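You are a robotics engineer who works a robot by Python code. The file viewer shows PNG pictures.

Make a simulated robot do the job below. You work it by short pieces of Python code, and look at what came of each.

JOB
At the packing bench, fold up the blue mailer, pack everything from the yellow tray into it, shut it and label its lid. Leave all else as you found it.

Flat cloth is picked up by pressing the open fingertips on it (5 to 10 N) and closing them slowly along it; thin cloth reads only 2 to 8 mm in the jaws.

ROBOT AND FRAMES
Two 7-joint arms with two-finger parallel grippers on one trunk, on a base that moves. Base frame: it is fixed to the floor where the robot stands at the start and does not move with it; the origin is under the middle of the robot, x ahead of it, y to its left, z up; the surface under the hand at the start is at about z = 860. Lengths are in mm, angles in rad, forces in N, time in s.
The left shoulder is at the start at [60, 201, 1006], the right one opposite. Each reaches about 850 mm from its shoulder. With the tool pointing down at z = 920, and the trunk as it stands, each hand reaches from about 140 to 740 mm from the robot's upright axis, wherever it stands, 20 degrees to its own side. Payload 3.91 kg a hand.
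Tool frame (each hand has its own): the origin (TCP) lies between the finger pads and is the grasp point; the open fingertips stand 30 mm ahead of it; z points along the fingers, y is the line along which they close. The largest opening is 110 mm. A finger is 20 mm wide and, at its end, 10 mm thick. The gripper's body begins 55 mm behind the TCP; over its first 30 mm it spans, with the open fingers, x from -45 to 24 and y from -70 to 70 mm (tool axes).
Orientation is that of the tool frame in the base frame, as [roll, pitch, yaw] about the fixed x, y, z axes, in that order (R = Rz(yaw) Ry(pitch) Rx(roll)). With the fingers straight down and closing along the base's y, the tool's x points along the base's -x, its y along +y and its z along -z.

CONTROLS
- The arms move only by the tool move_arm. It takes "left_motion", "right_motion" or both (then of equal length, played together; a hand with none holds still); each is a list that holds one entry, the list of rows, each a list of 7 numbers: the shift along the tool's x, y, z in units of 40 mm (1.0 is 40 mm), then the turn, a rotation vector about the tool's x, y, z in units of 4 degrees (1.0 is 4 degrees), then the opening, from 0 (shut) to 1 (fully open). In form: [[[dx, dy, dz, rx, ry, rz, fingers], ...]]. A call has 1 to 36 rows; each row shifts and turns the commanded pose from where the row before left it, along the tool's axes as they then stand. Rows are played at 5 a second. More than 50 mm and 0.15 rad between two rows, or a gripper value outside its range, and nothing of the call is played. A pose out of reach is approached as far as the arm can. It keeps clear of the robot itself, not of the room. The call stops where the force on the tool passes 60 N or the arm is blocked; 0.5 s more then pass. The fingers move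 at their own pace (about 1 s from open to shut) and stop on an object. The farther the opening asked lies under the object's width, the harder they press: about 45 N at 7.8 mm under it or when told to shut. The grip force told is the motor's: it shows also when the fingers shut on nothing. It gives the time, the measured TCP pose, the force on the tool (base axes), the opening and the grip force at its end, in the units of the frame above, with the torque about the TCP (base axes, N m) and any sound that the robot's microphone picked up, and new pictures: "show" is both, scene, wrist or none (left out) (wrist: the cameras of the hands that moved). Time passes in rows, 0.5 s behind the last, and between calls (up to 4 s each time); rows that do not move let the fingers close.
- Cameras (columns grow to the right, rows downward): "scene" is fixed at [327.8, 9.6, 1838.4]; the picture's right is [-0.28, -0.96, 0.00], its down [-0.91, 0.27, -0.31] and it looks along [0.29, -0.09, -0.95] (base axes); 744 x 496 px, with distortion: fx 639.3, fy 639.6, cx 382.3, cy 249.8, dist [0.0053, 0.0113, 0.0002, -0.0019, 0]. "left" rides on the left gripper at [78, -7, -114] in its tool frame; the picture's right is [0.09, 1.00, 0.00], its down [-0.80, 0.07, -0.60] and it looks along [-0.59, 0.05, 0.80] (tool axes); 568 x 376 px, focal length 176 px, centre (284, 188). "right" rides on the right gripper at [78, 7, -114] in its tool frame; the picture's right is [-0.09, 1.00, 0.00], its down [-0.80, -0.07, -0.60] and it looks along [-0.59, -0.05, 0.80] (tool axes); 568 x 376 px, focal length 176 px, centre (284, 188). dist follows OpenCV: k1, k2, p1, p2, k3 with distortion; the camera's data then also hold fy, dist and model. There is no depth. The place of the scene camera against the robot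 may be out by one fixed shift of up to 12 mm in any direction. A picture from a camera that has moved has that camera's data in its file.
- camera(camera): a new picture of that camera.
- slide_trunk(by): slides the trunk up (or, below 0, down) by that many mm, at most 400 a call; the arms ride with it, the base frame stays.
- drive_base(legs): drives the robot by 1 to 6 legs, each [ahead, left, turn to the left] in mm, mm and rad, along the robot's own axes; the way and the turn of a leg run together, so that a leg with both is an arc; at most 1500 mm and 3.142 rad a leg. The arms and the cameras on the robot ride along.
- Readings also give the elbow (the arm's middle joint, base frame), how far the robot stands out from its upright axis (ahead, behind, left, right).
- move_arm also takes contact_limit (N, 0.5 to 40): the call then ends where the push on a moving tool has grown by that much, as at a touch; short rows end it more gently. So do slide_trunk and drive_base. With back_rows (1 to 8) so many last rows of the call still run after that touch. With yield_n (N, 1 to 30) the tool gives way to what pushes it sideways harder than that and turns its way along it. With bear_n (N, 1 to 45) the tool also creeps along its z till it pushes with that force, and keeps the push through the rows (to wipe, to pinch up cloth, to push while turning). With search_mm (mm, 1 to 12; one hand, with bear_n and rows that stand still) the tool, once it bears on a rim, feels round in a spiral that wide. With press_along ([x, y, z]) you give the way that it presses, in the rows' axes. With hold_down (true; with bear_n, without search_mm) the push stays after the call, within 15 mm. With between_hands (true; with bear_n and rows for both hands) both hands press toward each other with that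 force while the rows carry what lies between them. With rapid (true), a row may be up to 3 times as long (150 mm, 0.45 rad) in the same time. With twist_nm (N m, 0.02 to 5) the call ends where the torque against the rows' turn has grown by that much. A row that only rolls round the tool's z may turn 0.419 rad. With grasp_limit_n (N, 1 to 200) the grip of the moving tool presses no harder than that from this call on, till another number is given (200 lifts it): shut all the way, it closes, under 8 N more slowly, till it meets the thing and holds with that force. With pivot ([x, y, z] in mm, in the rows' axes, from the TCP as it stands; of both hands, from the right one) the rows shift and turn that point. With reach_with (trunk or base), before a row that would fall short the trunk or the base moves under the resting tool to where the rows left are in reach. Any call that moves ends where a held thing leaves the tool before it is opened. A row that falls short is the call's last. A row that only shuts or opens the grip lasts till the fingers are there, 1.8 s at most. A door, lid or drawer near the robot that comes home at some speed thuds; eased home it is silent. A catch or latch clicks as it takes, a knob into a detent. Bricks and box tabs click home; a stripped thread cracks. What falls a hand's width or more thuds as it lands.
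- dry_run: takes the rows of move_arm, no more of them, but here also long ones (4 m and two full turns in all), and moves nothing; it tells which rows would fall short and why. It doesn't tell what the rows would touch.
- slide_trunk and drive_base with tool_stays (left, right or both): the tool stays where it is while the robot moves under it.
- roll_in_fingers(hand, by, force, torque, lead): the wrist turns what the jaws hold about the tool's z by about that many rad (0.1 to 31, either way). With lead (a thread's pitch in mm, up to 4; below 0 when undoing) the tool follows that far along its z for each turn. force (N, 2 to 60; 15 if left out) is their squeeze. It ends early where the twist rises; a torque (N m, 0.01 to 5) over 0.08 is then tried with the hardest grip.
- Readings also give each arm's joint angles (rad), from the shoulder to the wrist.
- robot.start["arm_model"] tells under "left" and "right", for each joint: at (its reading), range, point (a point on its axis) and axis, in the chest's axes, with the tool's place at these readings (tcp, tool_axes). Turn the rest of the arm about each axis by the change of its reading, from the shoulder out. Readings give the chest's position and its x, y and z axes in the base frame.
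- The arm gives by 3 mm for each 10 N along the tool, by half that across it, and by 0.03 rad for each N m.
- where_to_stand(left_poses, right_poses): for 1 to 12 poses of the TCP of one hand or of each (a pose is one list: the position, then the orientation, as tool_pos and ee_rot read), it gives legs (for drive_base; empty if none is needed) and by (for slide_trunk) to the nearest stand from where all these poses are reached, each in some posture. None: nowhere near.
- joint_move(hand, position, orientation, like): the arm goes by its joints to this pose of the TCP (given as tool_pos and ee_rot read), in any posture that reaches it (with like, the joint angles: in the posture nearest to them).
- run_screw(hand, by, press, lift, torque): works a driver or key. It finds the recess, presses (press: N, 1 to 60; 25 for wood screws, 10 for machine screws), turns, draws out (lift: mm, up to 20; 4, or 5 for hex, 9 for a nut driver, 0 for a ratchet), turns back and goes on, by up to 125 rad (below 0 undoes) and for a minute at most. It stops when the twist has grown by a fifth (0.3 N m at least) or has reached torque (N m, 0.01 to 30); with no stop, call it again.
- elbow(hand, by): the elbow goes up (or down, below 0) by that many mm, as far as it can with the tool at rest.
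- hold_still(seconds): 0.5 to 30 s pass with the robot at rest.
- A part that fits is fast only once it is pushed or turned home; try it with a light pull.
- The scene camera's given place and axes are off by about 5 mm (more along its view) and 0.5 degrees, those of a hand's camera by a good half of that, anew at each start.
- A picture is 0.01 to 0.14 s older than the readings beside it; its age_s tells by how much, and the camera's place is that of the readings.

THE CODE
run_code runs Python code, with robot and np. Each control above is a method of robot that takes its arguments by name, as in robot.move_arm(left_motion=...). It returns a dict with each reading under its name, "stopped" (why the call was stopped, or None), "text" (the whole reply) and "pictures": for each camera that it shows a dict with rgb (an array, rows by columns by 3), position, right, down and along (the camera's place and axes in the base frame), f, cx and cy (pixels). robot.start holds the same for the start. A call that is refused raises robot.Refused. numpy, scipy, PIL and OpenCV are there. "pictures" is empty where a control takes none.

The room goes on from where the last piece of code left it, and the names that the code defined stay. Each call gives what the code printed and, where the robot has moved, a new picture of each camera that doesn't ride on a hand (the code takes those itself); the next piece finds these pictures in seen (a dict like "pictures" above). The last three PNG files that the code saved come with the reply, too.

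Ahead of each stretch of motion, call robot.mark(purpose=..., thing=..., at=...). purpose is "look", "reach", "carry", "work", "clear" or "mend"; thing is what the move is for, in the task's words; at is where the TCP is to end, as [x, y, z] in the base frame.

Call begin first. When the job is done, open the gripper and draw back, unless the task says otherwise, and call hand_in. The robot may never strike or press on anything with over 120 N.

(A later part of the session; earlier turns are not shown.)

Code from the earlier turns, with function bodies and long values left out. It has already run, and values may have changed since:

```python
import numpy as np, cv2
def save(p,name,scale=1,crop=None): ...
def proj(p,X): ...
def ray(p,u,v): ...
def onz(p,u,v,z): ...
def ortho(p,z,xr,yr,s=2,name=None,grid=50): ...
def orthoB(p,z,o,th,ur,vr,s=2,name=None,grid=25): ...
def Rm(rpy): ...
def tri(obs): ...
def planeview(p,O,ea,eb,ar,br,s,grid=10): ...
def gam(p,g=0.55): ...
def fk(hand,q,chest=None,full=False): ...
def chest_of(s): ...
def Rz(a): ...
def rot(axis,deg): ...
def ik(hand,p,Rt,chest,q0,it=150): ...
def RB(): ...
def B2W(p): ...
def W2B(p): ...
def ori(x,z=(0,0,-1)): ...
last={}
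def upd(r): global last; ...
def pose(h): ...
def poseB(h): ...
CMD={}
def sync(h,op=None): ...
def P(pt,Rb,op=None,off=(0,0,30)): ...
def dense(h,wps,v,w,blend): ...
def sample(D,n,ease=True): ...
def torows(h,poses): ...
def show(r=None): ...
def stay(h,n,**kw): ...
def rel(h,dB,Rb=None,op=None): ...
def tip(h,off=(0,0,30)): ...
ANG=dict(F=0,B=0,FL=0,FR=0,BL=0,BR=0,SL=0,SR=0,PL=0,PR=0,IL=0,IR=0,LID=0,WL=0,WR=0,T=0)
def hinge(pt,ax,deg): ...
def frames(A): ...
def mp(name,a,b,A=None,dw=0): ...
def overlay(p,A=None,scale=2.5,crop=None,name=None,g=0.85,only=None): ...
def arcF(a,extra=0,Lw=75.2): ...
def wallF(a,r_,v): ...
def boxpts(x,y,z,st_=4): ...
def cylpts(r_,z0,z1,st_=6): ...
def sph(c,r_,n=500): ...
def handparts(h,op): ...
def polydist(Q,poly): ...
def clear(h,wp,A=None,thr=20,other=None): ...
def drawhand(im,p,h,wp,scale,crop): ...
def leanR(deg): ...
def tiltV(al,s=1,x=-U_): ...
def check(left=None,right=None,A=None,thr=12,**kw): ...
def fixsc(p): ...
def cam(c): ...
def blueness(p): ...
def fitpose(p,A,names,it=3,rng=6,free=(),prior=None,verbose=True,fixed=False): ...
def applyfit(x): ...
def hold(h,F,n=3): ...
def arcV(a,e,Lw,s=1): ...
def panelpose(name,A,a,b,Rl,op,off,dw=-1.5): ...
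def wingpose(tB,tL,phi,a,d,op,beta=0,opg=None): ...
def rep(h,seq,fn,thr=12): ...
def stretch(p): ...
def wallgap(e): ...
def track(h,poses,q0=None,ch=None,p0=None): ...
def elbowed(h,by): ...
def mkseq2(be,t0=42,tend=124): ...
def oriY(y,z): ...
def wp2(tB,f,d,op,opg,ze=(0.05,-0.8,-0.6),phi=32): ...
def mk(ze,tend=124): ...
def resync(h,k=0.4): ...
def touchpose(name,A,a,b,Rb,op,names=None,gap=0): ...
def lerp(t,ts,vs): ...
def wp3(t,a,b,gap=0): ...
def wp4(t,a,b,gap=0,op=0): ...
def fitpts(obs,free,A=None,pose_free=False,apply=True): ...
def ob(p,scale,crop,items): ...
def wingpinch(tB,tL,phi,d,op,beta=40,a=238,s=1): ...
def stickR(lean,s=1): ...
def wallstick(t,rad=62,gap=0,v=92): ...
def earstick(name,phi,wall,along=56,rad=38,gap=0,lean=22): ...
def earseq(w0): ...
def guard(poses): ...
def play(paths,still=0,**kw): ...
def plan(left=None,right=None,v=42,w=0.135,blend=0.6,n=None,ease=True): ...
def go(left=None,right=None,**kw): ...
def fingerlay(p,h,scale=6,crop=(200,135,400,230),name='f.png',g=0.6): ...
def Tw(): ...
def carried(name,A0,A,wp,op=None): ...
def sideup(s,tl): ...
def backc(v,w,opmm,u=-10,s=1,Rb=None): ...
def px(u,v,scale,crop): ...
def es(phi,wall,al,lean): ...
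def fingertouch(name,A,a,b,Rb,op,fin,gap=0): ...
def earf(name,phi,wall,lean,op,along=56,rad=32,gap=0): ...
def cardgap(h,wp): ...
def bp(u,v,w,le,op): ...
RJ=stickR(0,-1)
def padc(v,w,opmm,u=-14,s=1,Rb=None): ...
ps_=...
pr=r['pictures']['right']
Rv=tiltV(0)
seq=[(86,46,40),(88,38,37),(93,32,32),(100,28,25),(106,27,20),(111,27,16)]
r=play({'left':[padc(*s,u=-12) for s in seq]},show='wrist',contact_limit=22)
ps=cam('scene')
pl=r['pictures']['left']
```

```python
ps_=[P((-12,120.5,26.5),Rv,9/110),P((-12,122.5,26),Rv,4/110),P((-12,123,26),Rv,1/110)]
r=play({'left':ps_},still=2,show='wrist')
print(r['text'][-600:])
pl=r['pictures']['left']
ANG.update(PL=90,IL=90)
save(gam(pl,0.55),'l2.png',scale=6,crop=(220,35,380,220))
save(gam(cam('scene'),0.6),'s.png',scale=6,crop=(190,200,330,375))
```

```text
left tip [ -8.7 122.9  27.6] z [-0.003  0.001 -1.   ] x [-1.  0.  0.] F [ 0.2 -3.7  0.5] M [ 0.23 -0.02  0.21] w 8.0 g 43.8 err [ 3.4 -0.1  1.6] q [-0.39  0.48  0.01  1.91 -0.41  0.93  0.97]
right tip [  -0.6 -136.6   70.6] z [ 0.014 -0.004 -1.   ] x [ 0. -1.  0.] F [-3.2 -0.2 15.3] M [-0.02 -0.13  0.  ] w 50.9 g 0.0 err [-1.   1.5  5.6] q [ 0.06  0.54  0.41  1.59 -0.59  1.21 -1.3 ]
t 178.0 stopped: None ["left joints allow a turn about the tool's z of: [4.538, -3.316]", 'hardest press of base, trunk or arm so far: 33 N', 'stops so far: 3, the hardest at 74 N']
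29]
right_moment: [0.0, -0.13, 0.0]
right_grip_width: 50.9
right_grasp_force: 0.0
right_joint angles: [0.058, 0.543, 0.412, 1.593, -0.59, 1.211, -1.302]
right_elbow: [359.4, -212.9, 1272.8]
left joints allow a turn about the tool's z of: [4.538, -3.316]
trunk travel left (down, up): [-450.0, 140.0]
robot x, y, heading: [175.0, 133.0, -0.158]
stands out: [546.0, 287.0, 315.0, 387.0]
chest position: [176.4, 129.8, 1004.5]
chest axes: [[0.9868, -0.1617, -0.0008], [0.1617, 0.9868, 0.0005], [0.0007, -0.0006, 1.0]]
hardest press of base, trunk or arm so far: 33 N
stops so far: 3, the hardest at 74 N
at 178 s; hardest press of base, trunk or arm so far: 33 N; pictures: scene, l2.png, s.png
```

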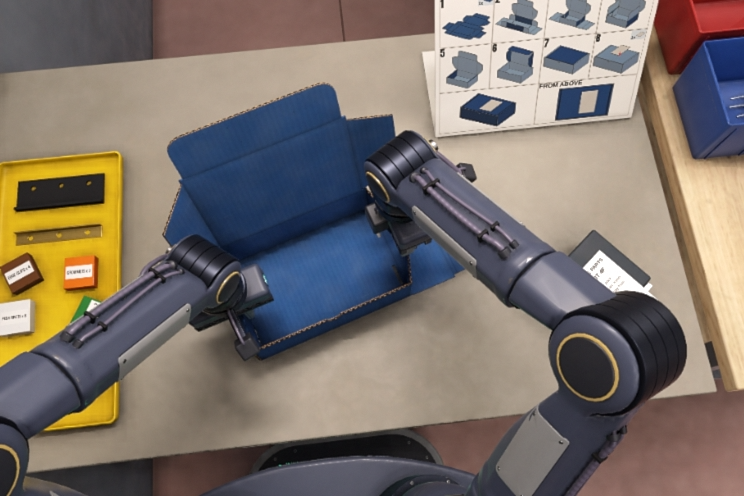

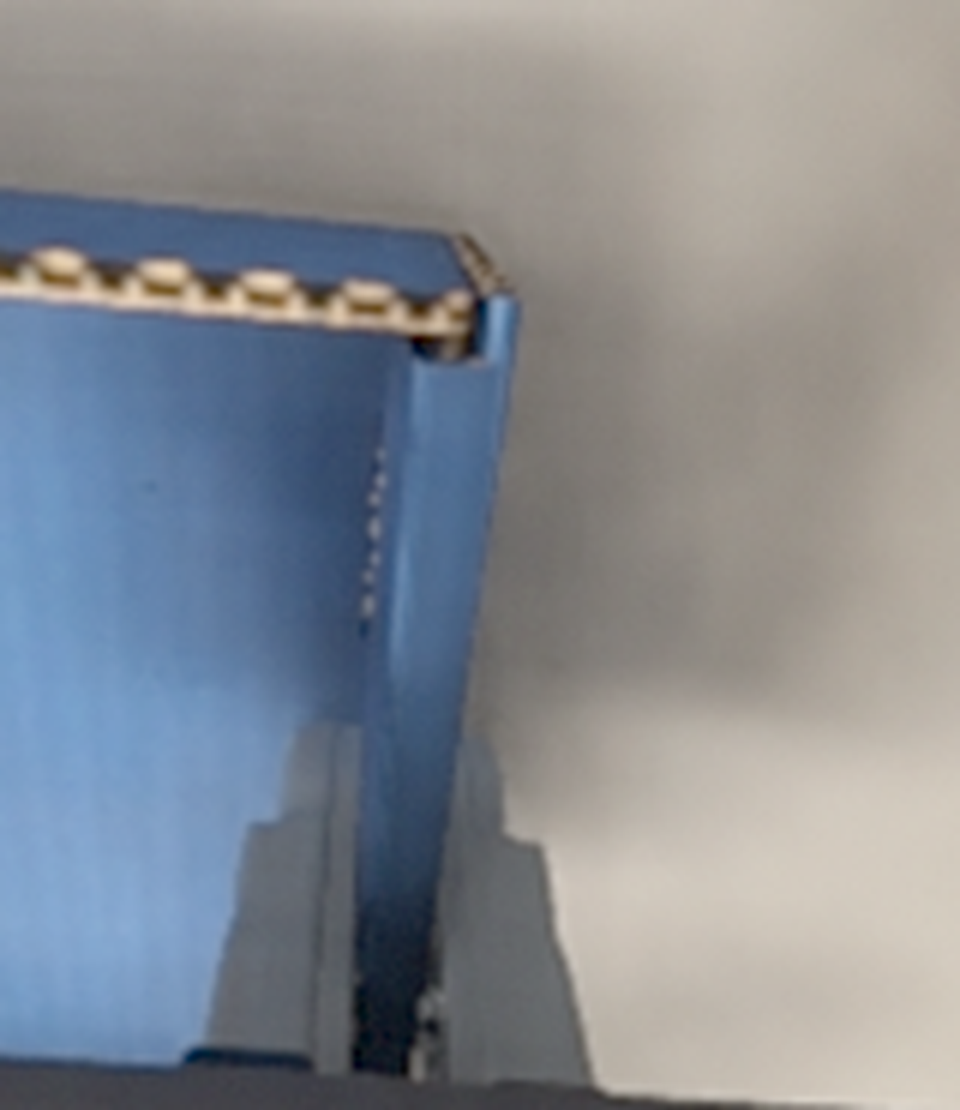

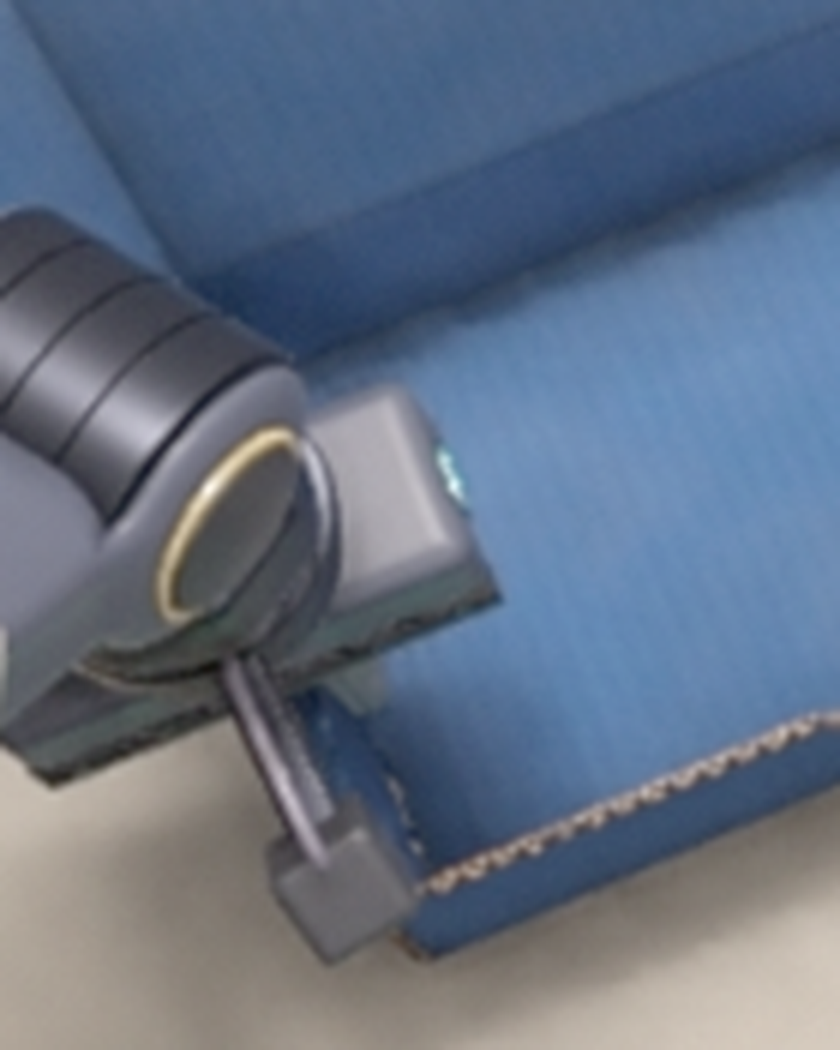

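```python
print([k for k in r.keys()])
resync('left',0.2); CMD['left'][2]=1/110
seq=[(-9,122,27.5,0,12.5),(-5,121.3,27,5,12.5),(0,121,26,12,12.5),(6,121,25,19,12.5),(11,121,24,25,12.5),(15,121,22.5,30,12.5)]
ps_=[P((u_,v_,w_),leanR(l),o/110) for u_,v_,w_,l,o in seq]
for p_ in ps_: print({k:v for k,v in clear('left',p_,ANG,25).items() if k[0]!='f'})
robot.mark(purpose='work',thing='blue mailer: press top of left wall down',at=ps_[-1][0].round().tolist())
r=play({'left':ps_},show='wrist')
pl=r['pictures']['left']
save(gam(pl,0.6),'l.png',scale=2)
```

```text
['stopped', 'text', 'clock', 'left_tool_pos', 'left_ee_rot', 'left_ft_force', 'left_mean force', 'left_moment', 'left_grip_width', 'left_grasp_force', 'left_joint angles', 'left_elbow', 'right_tool_pos', 'right_ee_rot', 'right_ft_force', 'right_mean force', 'right_moment', 'right_grip_width', 'right_grasp_force', 'right_joint angles', 'right_elbow', "left joints allow a turn about the tool's z of", 'trunk travel left (down, up)', 'robot x, y, heading', 'stands out', 'chest position', 'chest axes', 'hardest press of base, trunk or arm so far', 'stops so far', 'pictures']
{'body/WL': 21}
{}
{'body/SL': 24, 'body/PL': 24, 'body/IL': 24}
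{'body/FL': 25, 'body/SL': 19, 'body/PL': 19, 'body/IL': 19}
{'body/FL': 18, 'body/SL': 13, 'body/PL': 13, 'body/IL': 13}
{'body/FL': 11, 'body/SL': 6, 'body/PL': 6, 'body/IL': 6}
left tip [ 12.2 121.2  22.4] z [ 0.491 -0.013 -0.871] x [-0.87  0.   -0.49] F [-2.   3.5  5.4] M [-0.08  0.11 -0.17] w 13.4 g 5.0 err [-2.6  0.6  0. ] q [-0.8   0.46 -0.28  2.2  -1.13  0.59  1.76]
right tip [   0.8 -136.8   71.5] z [ 0.012 -0.005 -1.   ] x [ 0. -1.  0.] F [-1.5 -1.6 14.3] M [-0.01 -0.06 -0.02] w 51.5 g 0.1 err [0.4 1.3 6.5] q [ 0.06  0.55  0.41  1.59 -0.59  1.21 -1.3 ]
t 179.7 stopped: None ["left joints allow a turn about the tool's z of: [4.887, -3.316]", 'hardest press of base, trunk or arm so far: 33 N', 'stops so far: 3, the hardest at 74 N']
at 180 s; hardest press of base, trunk or arm so far: 33 N; pictures: scene, l.png
```

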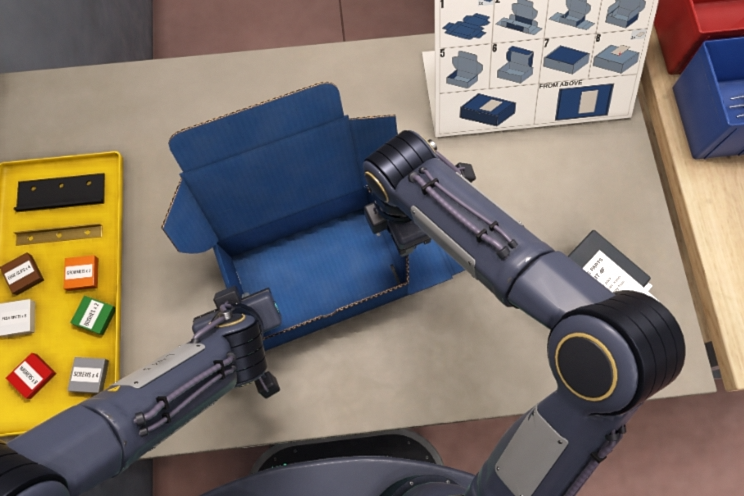

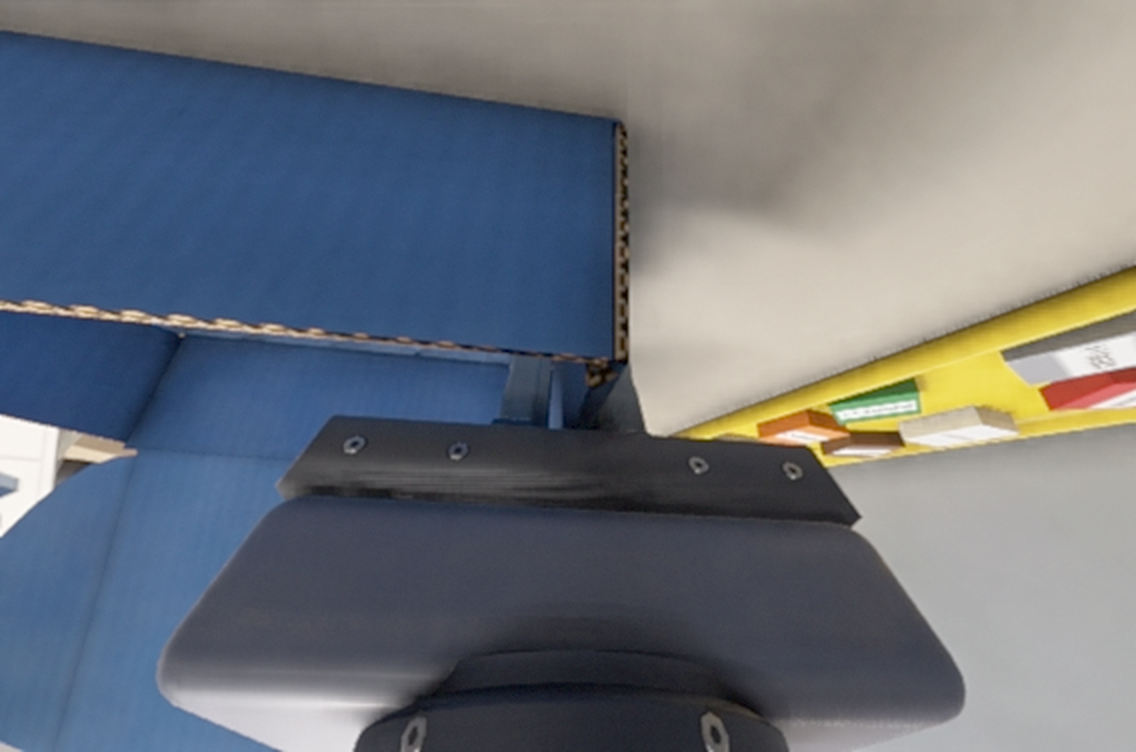

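```python
ps_=[P((15,121.5,w_),leanR(30),o/110) for w_,o in ((18,9),(14,9),(10,9),(7,9),(5,9))]
r=play({'left':ps_},show='wrist',contact_limit=32)
pl=r['pictures']['left']
save(gam(pl,0.6),'l.png',scale=2)
save(gam(cam('scene'),0.6),'s.png',scale=6,crop=(170,200,330,375))
```

```text
left tip [ 12.2 122.7  15.9] z [ 0.471 -0.014 -0.882] x [-0.88  0.   -0.47] F [1.2 1.7 5.4] M [-0.1   0.47 -0.2 ] w 10.1 g 4.3 err [-2.   1.6 11.4] q [-0.78  0.47 -0.28  2.2  -1.11  0.58  1.73]
right tip [   2.5 -137.8   73. ] z [ 0.013 -0.007 -1.   ] x [ 0.   -1.    0.01] F [ 1.1 -0.6  2. ] M [-0.04 -0.    0.04] w 51.8 g 0.1 err [2.1 0.4 8. ] q [ 0.06  0.54  0.41  1.59 -0.59  1.22 -1.3 ]
t 181.2 stopped: stopped in row 5 (left hand): the force on the tool changed by as much as was asked; the commanded pose now lies on the row's line, as far along as the tool got ["left joints allow a turn about the tool's z of: [4.887, -3.316]", 'hardest press of base, trunk or arm so far: 33 N', 'stops so far: 3, the hardest at 74 N', "stopped in row 5 (left hand): the force on the tool changed by as much as was asked; the commanded pose now lies on the row's line, as far along as the tool got"]
at 181 s; hardest press of base, trunk or arm so far: 33 N; pictures: scene, l.png, s.png
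```

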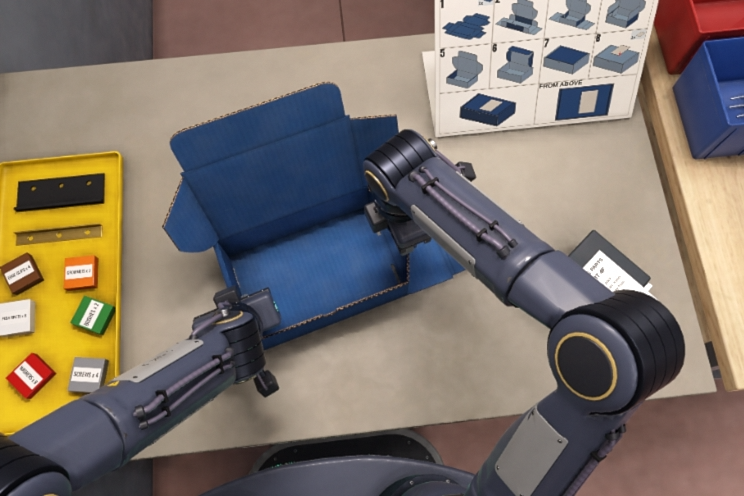

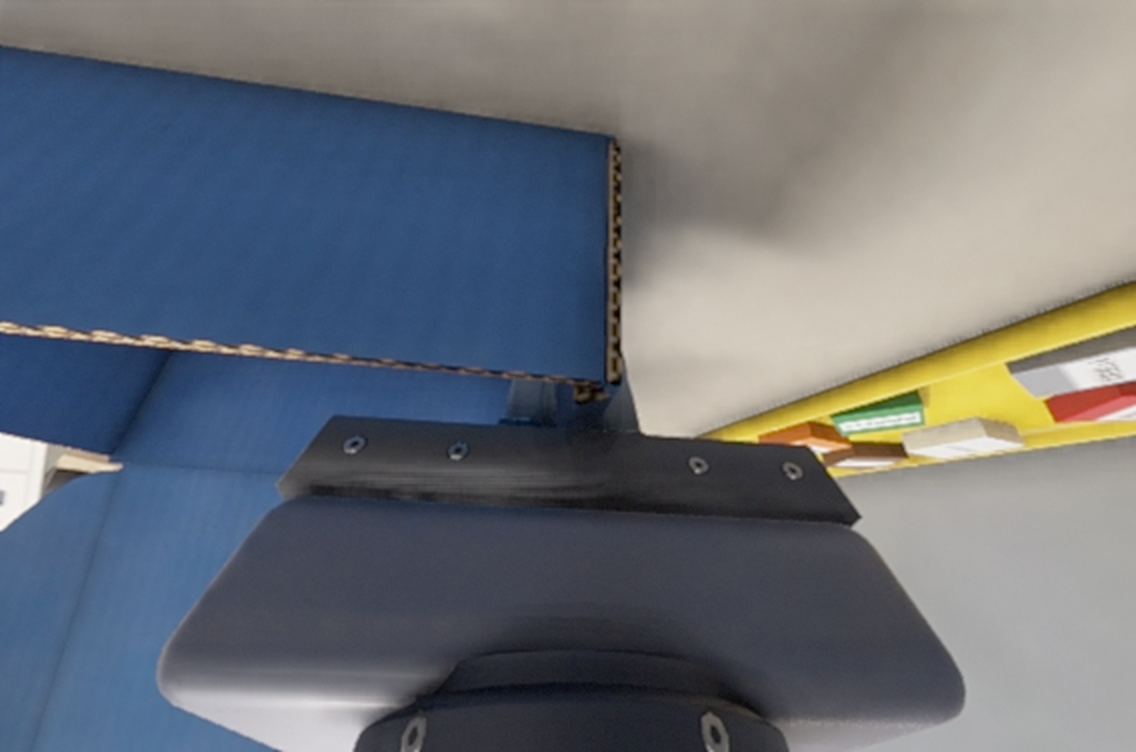

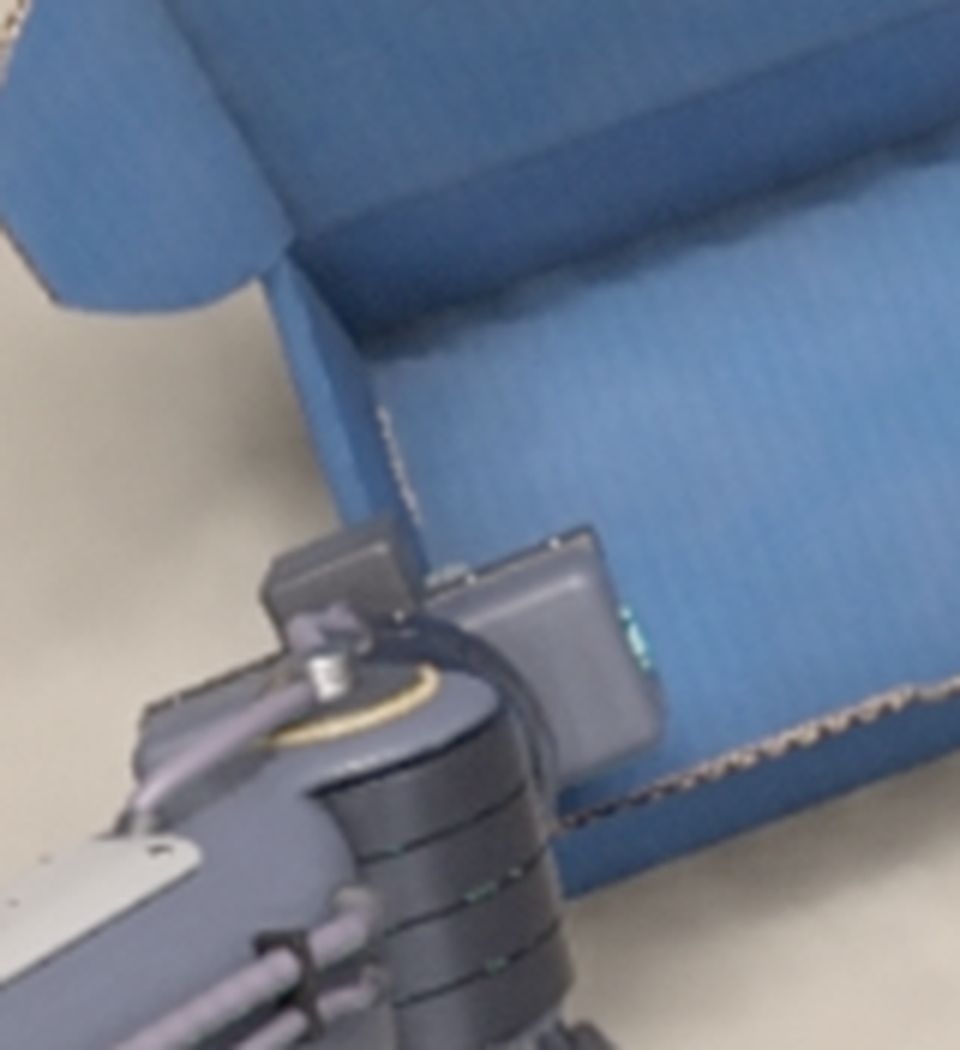

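```python
print(r['text'])
ps=cam('scene')
x=fitpose(ps,dict(ANG,B=86),['SR','IR','T','WR','LID'],free=('B','LID'))
overlay(ps,dict(ANG,B=86),scale=12,crop=(205,225,275,305),name='s.png',only=['floor','SL','IL','PL'])
save(gam(ps,0.5),'s2.png',scale=12,crop=(205,225,275,305))
save(gam(pl,0.45),'l.png',scale=12,crop=(250,160,330,225))
```

```text
clock: 181.2
left_tool_pos: [594.2, 157.7, 902.0]
left_ee_rot: [-3.128, 0.491, -3.008]
left_ft_force: [1.0, 1.9, 5.4]
left_moment: [-0.16, 0.45, -0.2]
left_grip_width: 10.1
left_grasp_force: 4.3
left_joint angles: [-0.78, 0.469, -0.279, 2.197, -1.114, 0.579, 1.733]
left_elbow: [375.3, 304.9, 1324.0]
right_tool_pos: [633.1, -100.1, 962.6]
right_ee_rot: [-3.129, -0.007, -1.435]
right_ft_force: [1.2, -0.4, 2.0]
right_moment: [-0.04, -0.01, 0.04]
right_grip_width: 51.8
right_grasp_force: 0.1
right_joint angles: [0.056, 0.543, 0.412, 1.59, -0.59, 1.215, -1.302]
right_elbow: [360.9, -210.7, 1272.8]
left joints allow a turn about the tool's z of: [4.887, -3.316]
trunk travel left (down, up): [-449.0, 141.0]
robot x, y, heading: [175.0, 133.0, -0.158]
stands out: [547.0, 287.0, 299.0, 386.0]
chest position: [177.9, 131.5, 1004.1]
chest axes: [[0.9868, -0.1619, -0.0015], [0.1619, 0.9868, 0.0001], [0.0015, -0.0003, 1.0]]
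hardest press of base, trunk or arm so far: 33 N
stops so far: 3, the hardest at 74 N
stopped in row 5 (left hand): the force on the tool changed by as much as was asked; the commanded pose now lies on the row's line, as far along as the tool got
fit 129 pts du,dv,dth [ 8.81 -2.37 -2.19] {'B': np.float64(89.8), 'LID': np.float64(-14.3)} med 0.34
at 181 s; hardest press of base, trunk or arm so far: 33 N; pictures: s.png, s2.png, l.png
```

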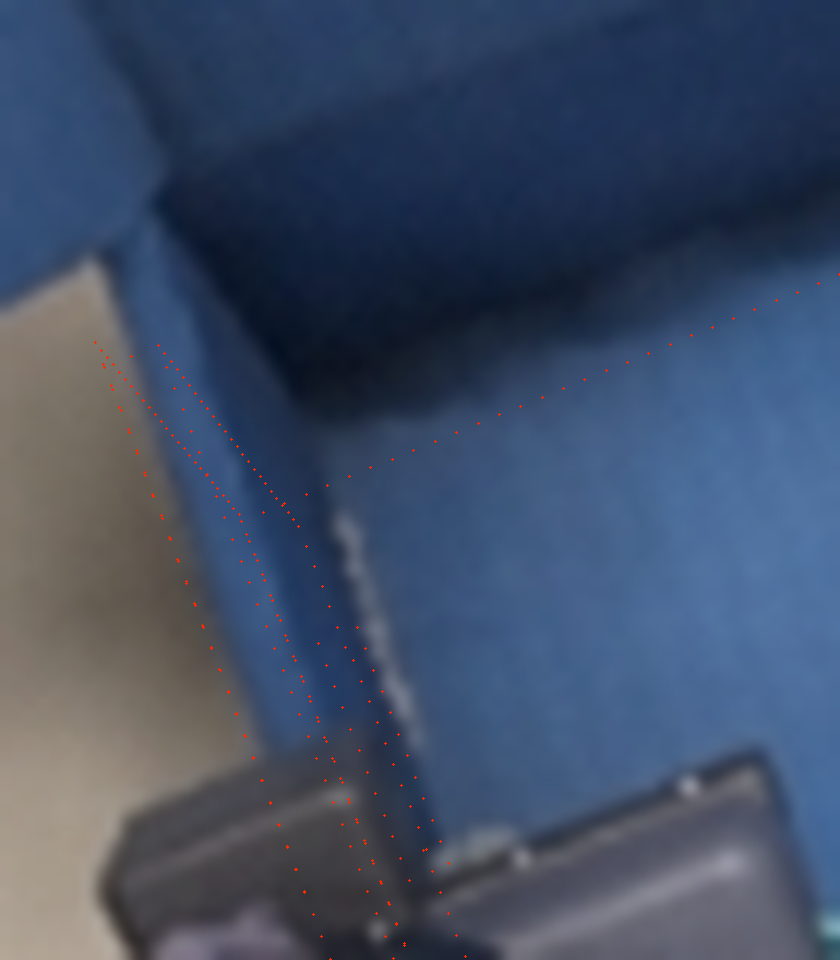

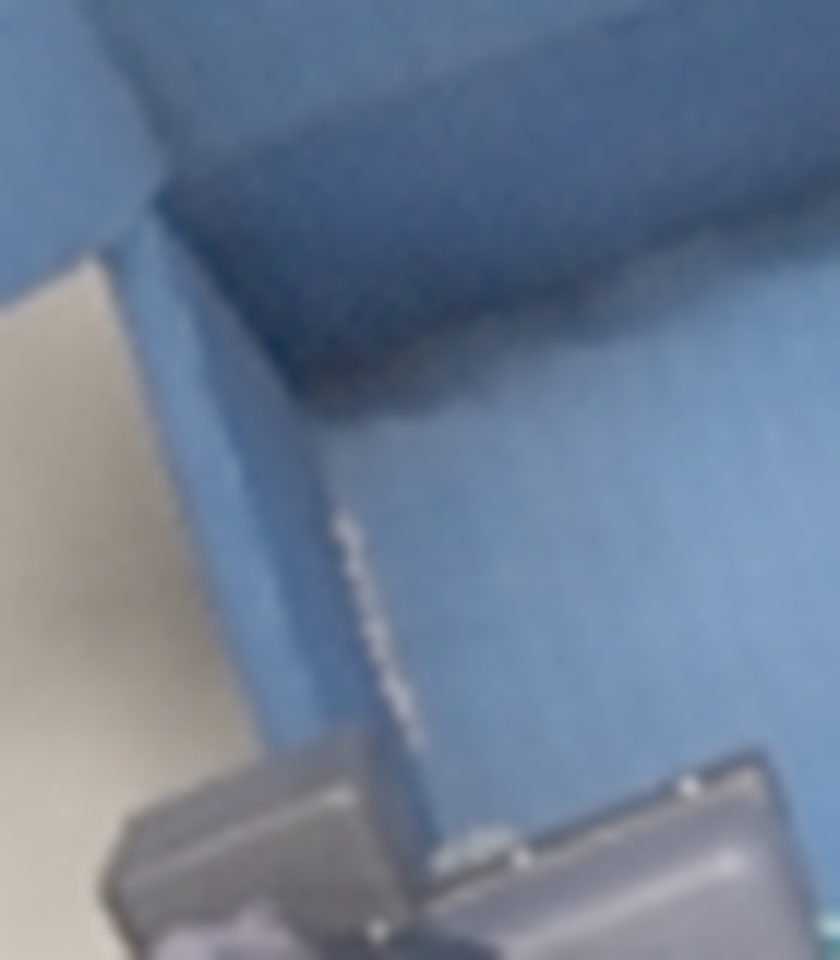

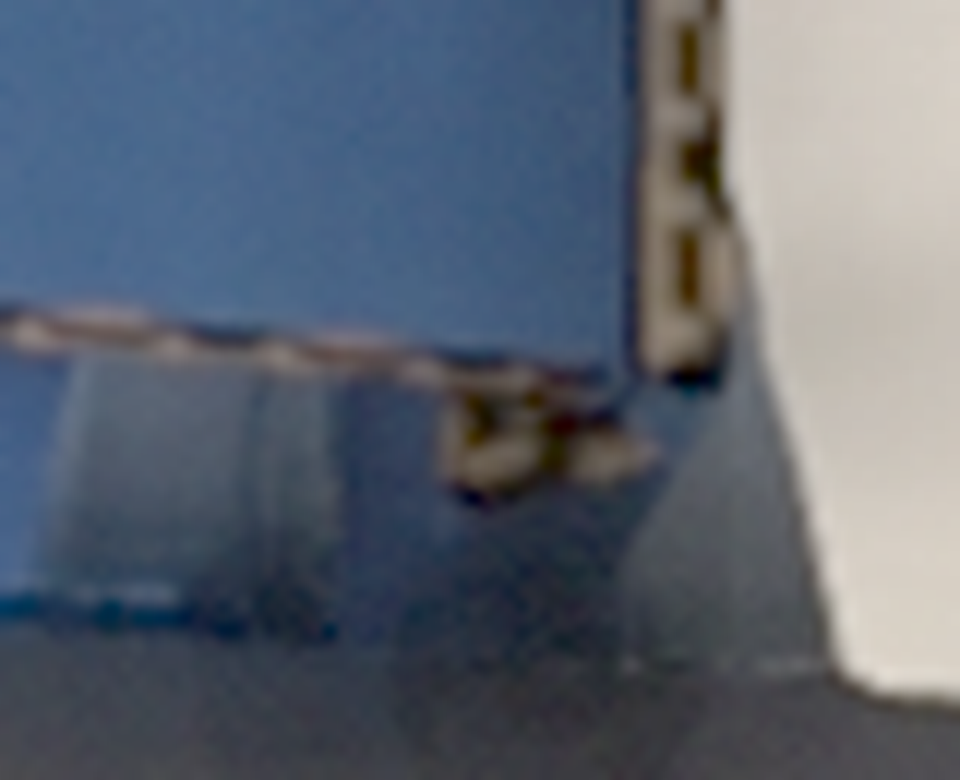

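```python
applyfit(x); ANG.update(B=89.8,LID=-14.3)
resync('left',0.3); resync('right',0.3); CMD['left'][2]=9/110
t_=tip('left'); print(t_)
Rb=leanR(28.5)
wp=P((t_[0],t_[1]-0.3,t_[2]-2),Rb,0.0)
rows=torows('left',[wp]*7)
d=wp[1].T@np.array([0,0,-1.])
r=upd(robot.move_arm(left_motion=[rows],bear_n=36,press_along=d.round(3).tolist(),show='wrist'))
sync('left',0.0); show(r)
print([k for k in r if 'sound' in k or 'hear' in k])
pl=r['pictures']['left']; ps=cam('scene')
save(gam(ps,0.5),'s2.png',scale=12,crop=(205,225,275,305))
save(gam(pl,0.45),'l.png',scale=12,crop=(250,160,330,225))
```

```text
[ -1.40532482 125.07729754  15.94659021]
left tip [ -0.6 124.6  16.2] z [ 0.486  0.004 -0.874] x [-0.87  0.   -0.49] F [ 3.   5.2 33.4] M [ 0.02 -0.41  0.17] w 8.7 g 44.9 err [0. 0. 0.] q [-0.79  0.48 -0.29  2.2  -1.15  0.57  1.73]
right tip [  -2.5 -134.3   72.8] z [ 0.013 -0.006 -1.   ] x [ 0.04 -1.    0.01] F [ 0.4 -0.5  2.9] M [0.01 0.01 0.03] w 51.8 g 0.1 err [-1.   1.1  0.4] q [ 0.06  0.55  0.41  1.59 -0.59  1.21 -1.3 ]
t 182.8 stopped: None ["left joints allow a turn about the tool's z of: [4.887, -3.316]", 'hardest press of base, trunk or arm so far: 33 N', 'stops so far: 3, the hardest at 74 N']
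[]
at 183 s; hardest press of base, trunk or arm so far: 33 N; pictures: scene, s2.png, l.png
```

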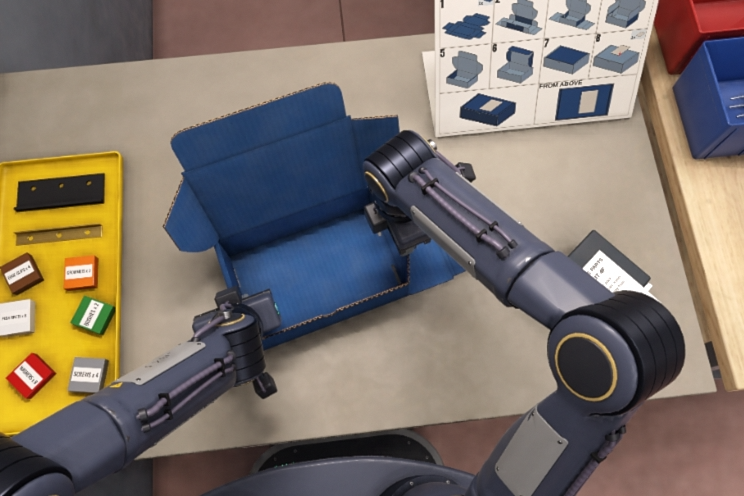

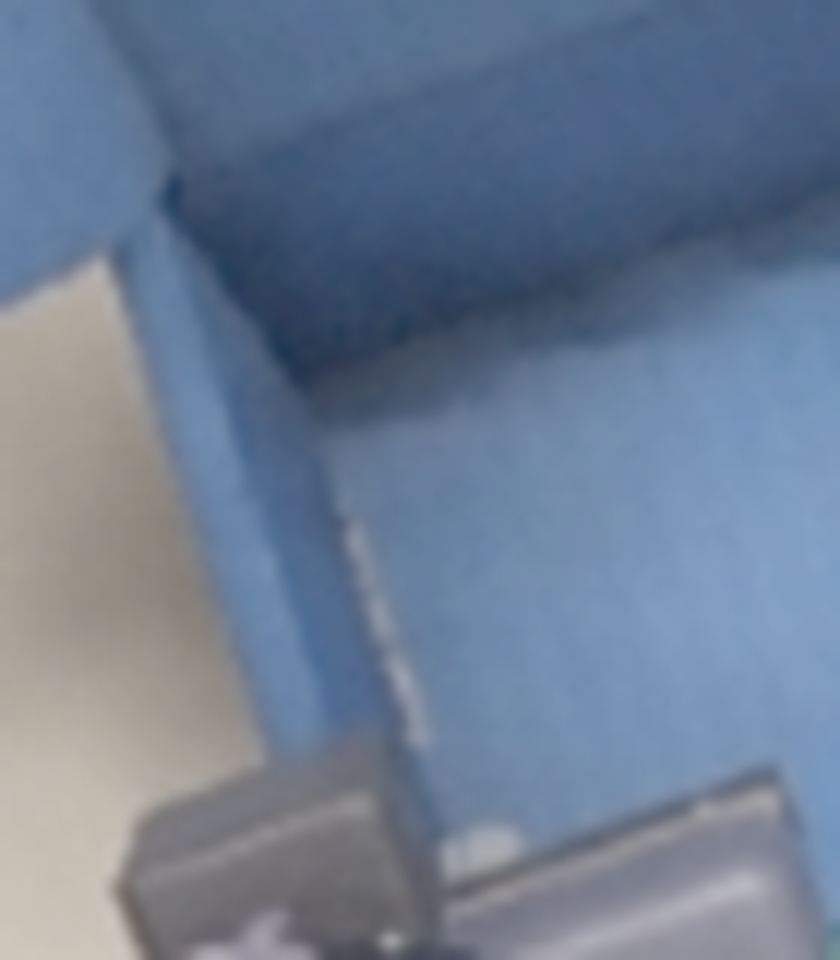

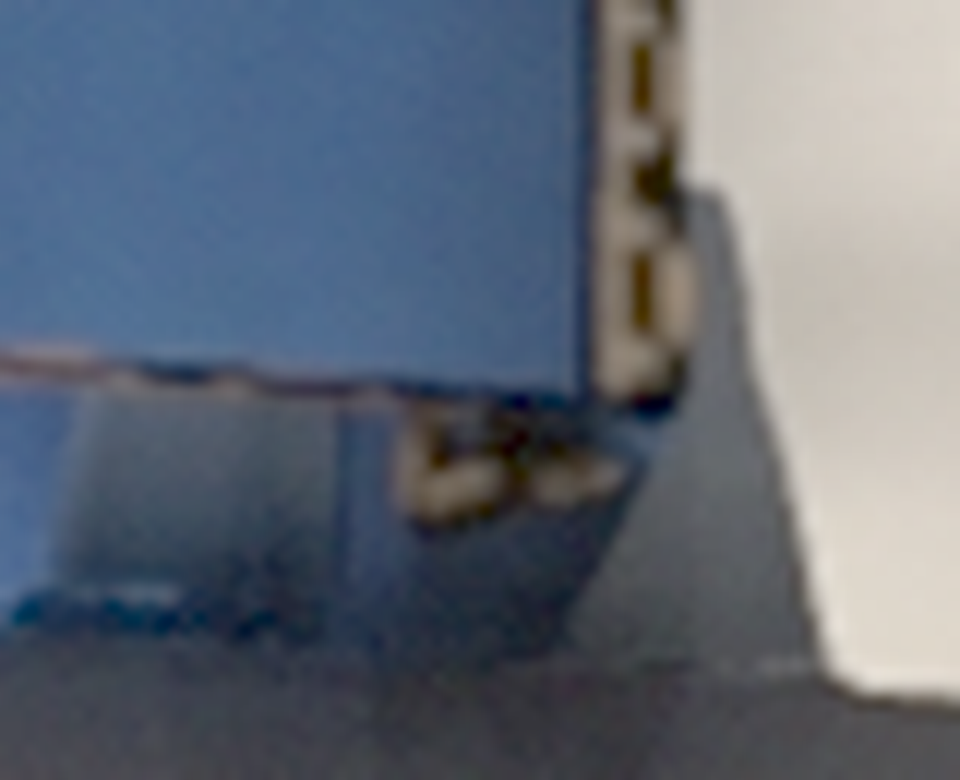

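```python
print(list(last.keys()))
pr=cam('right')
x=fitpose(ps,ANG,['SR','IR','T','WR','LID'],free=('B','LID'))
print(ps['rgb'][262:292,228:244].astype(int).sum(-1))
overlay(pr,ANG,scale=2,name='r.png')
```

```text
['stopped', 'text', 'clock', 'left_tool_pos', 'left_ee_rot', 'left_ft_force', 'left_moment', 'left_grip_width', 'left_grasp_force', 'left_joint angles', 'left_elbow', 'right_tool_pos', 'right_ee_rot', 'right_ft_force', 'right_moment', 'right_grip_width', 'right_grasp_force', 'right_joint angles', 'right_elbow', 'trunk travel left (down, up)', 'robot x, y, heading', 'stands out', 'chest position', 'chest axes', 'pictures', 'arm_model', "left joints allow a turn about the tool's z of", "right joints allow a turn about the tool's z of", 'left_mean force', 'right_mean force', 'right_still pressing with', 'stopped in row 5 (left hand)', 'stopped in row 3 (left hand)', 'the left forearm leant on something, up to 41 N', 'stops so far', 'the left forearm leant on something, up to 36 N', 'hardest press of base, trunk or arm so far', 'stopped in row 21 (left hand)']
fit 128 pts du,dv,dth [-1.39 -1.02 -0.09] {'B': np.float64(90.8), 'LID': np.float64(-16.0)} med 0.49
[[128 122 121 131 145 162 167 172 174 184 191 195 196 196 207 206]
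 [134 131 125 123 149 170 179 181 179 187 196 199 205 205 206 209]
 [138 139 134 119 145 178 179 188 188 191 196 200 203 206 206 209]
 [142 140 133 121 138 181 186 189 192 189 198 202 206 203 201 205]
 [139 132 131 119 130 187 194 192 194 191 196 202 209 202 204 205]
 [142 140 130 120 124 180 187 189 190 186 188 198 204 202 203 212]
 [146 141 135 127 115 131 197 191 187 190 195 198 205 207 213 215]
 [151 145 137 132 123 144 237 212 194 194 195 201 210 209 217 217]
 [157 151 150 139 129 145 245 229 196 199 201 200 206 210 218 220]
 [171 150 149 149 137 137 197 237 205 204 208 206 209 211 219 223]
 [176 148 154 151 144 134 162 231 217 209 207 211 208 214 223 222]
 [194 156 150 150 150 141 166 228 219 209 213 208 212 210 225 225]
 [209 164 156 158 147 145 144 189 229 213 208 209 209 212 224 233]
 [225 174 156 155 154 148 144 193 264 220 208 209 209 217 226 235]
 [239 195 158 153 151 150 142 165 265 239 203 209 208 210 218 226]
 [234 217 165 152 155 151 141 150 232 249 207 201 206 203 210 221]
 [229 224 169 158 153 152 144 144 184 215 205 197 203 207 212 221]
 [228 224 183 152 153 154 147 138 147 213 225 206 206 208 215 229]
 [228 226 207 160 152 150 148 142 152 236 269 216 212 211 214 223]
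 [227 225 223 181 153 152 143 145 132 187 312 242 209 214 224 224]
 [225 226 228 189 156 152 154 146 136 161 276 266 220 214 217 221]
 [219 219 228 198 159 153 149 150 142 144 213 271 228 216 218 222]
 [215 222 220 198 162 150 154 151 144 135 166 265 237 219 216 220]
 [210 221 221 200 169 154 150 155 148 135 154 250 252 218 219 219]
 [199 211 210 193 167 155 157 154 148 128 156 250 264 226 220 220]
 [189 195 197 178 160 152 156 150 145 120 129 180 224 214 217 218]
 [180 181 180 166 164 156 152 151 141 127 129 148 197 208 217 217]
 [178 177 176 170 158 155 149 150 147 131 127 139 183 206 212 213]
 [174 174 168 165 162 154 158 158 146 136 137 136 165 199 215 209]
 [173 175 169 167 169 197 215 207 155 132 137 137 146 180 199 214]]
at 183 s; hardest press of base, trunk or arm so far: 33 N; pictures: r.png
```

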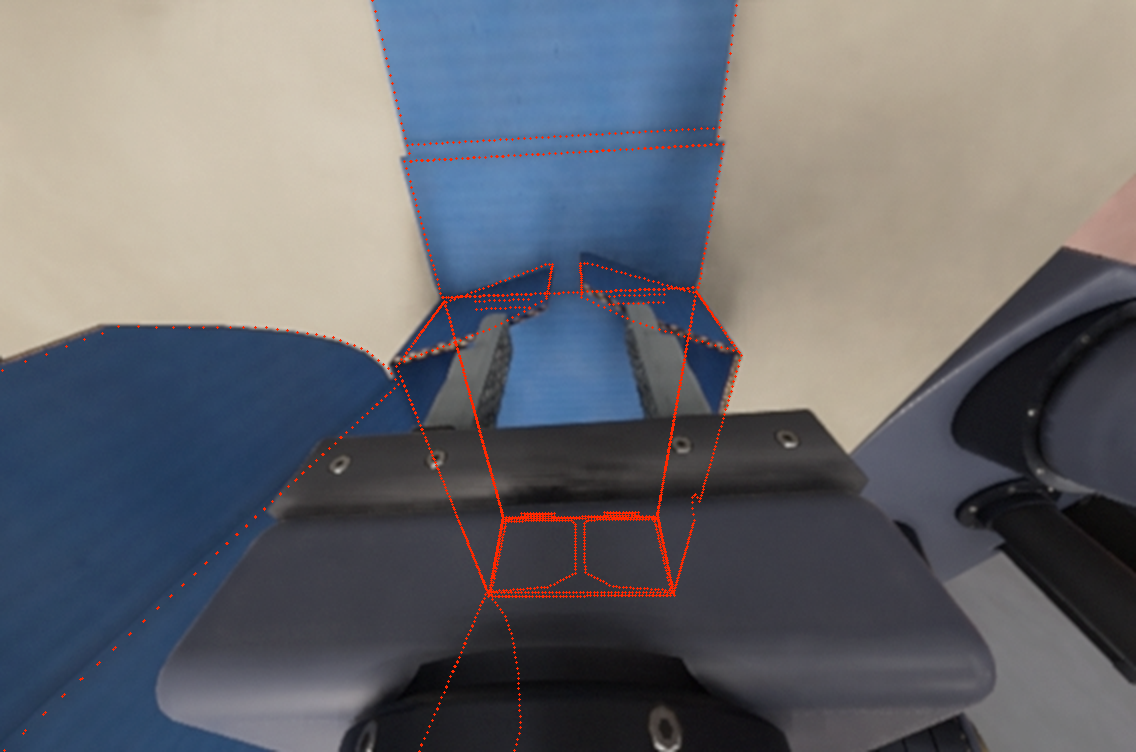

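```python
op=6.5/110
rows=[[0,0,0,-1.5/4,0,0,op]]*3+[[0,0,0,0,0,0,op]]*3
r=upd(robot.move_arm(left_motion=[rows],pivot=[0,0,-45],show='wrist'))
sync('left',op); show(r)
pl=r['pictures']['left']; ps=cam('scene')
save(gam(ps,0.5),'s2.png',scale=12,crop=(205,225,275,305))
save(gam(pl,0.45),'l.png',scale=12,crop=(250,160,330,225))
```

```text
left tip [ -0.3 124.1  14.5] z [ 0.488  0.026 -0.872] x [-0.87  0.01 -0.49] F [ 1.1  0.5 25.7] M [-1.28  1.31 -0.9 ] w 10.0 g 19.5 err [0. 0. 0.] q [-0.8   0.49 -0.29  2.2  -1.14  0.59  1.74]
right tip [  -2.3 -134.7   72.8] z [ 0.013 -0.006 -1.   ] x [ 0.04 -1.    0.01] F [0.7 0.4 1.8] M [-0.01  0.01  0.  ] w 51.8 g 0.0 err [-0.8  0.8  0.4] q [ 0.06  0.55  0.41  1.59 -0.59  1.21 -1.3 ]
t 184.1 stopped: None ["left joints allow a turn about the tool's z of: [4.887, -3.316]", 'hardest press of base, trunk or arm so far: 33 N', 'stops so far: 3, the hardest at 74 N']
at 184 s; hardest press of base, trunk or arm so far: 33 N; pictures: scene, s2.png, l.png
```

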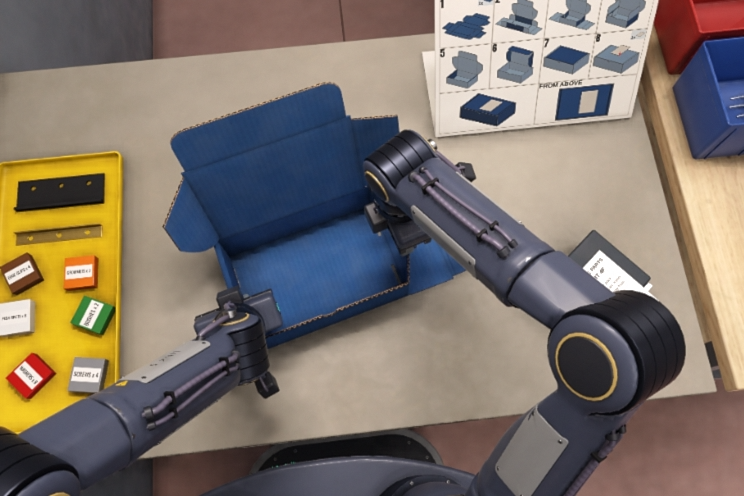

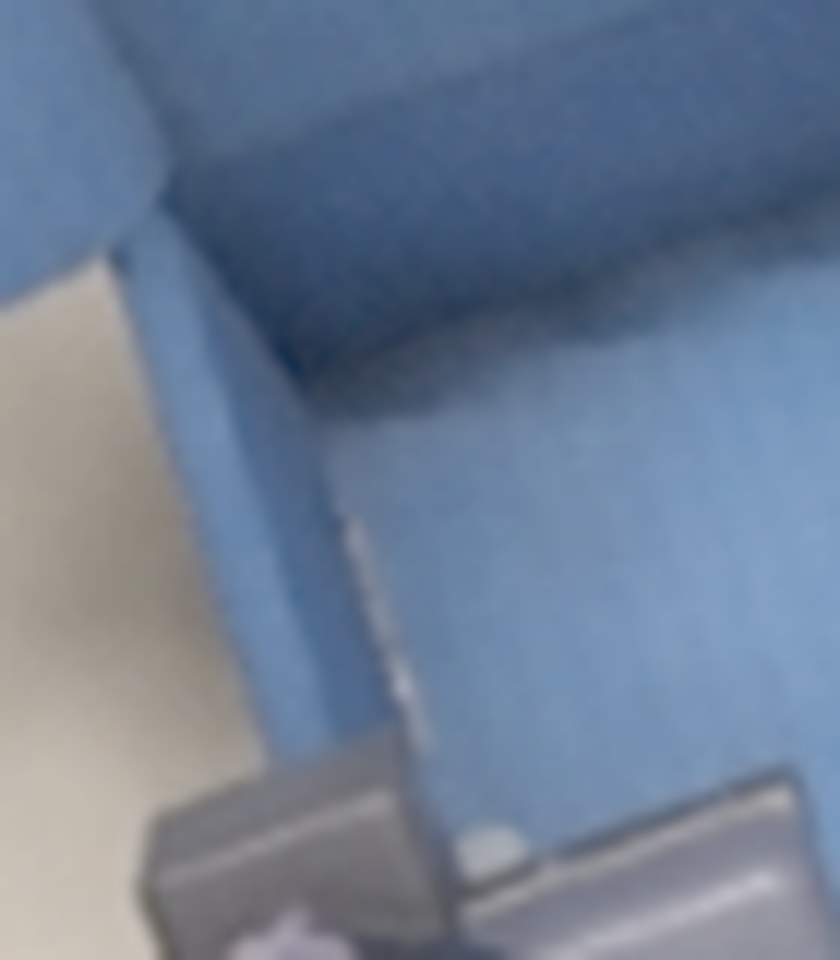

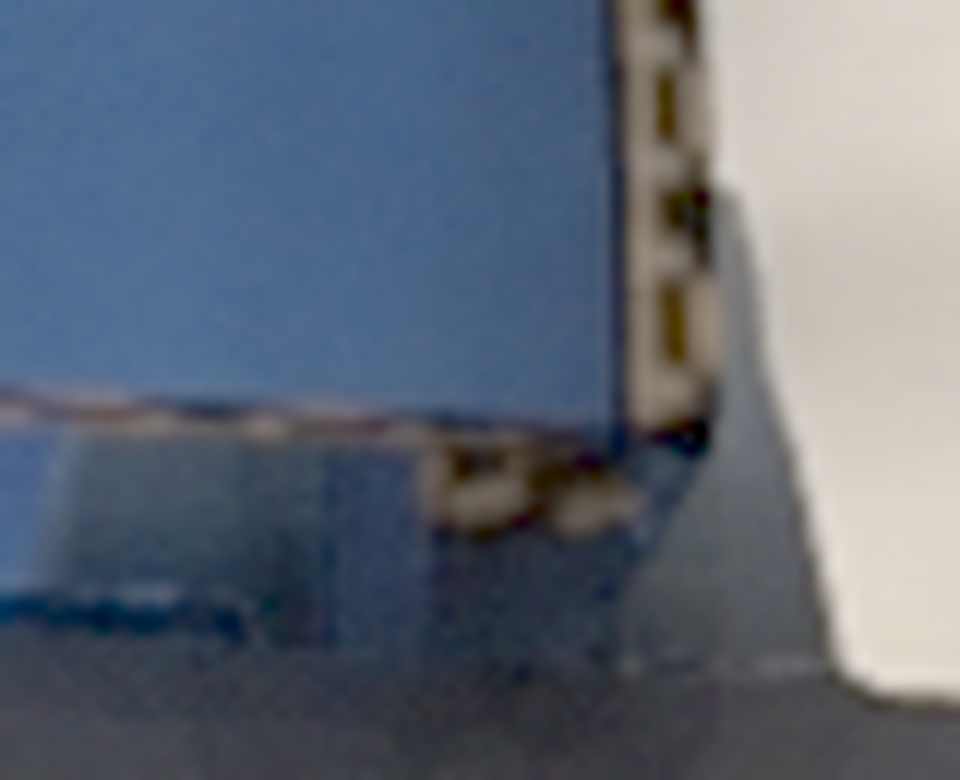

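```python
op=9.6/110
d=pose('left')[1].T@np.array([0,0,-1.])
r=upd(robot.move_arm(left_motion=[[[0,0,0,0,0,0,op]]*7],bear_n=45,press_along=d.round(3).tolist(),show='wrist'))
sync('left',op); show(r)
pl=r['pictures']['left']; ps=cam('scene')
save(gam(ps,0.5),'s2.png',scale=12,crop=(205,225,275,305))
save(gam(pl,0.45),'l.png',scale=12,crop=(250,160,330,225))
```

```text
left tip [ -2.8 126.6  11. ] z [ 0.461  0.032 -0.887] x [-0.89 -0.   -0.46] F [ 0.8  3.4 47.1] M [-0.89  2.4  -1.13] w 10.7 g 8.0 err [0. 0. 0.] q [-0.77  0.5  -0.27  2.18 -1.1   0.6   1.7 ]
right tip [  -2.6 -134.9   72.9] z [ 0.013 -0.007 -1.   ] x [ 0.04 -1.    0.01] F [ 2.  -1.4  1.9] M [-0.06  0.03  0.03] w 51.4 g 0.0 err [-1.1  0.6  0.5] q [ 0.06  0.55  0.41  1.59 -0.59  1.21 -1.3 ]
t 186.0 stopped: None ["left joints allow a turn about the tool's z of: [4.887, -3.316]", 'heard: click, click', 'hardest press of base, trunk or arm so far: 33 N', 'stops so far: 3, the hardest at 74 N']
at 186 s; hardest press of base, trunk or arm so far: 33 N; pictures: scene, s2.png, l.png
```

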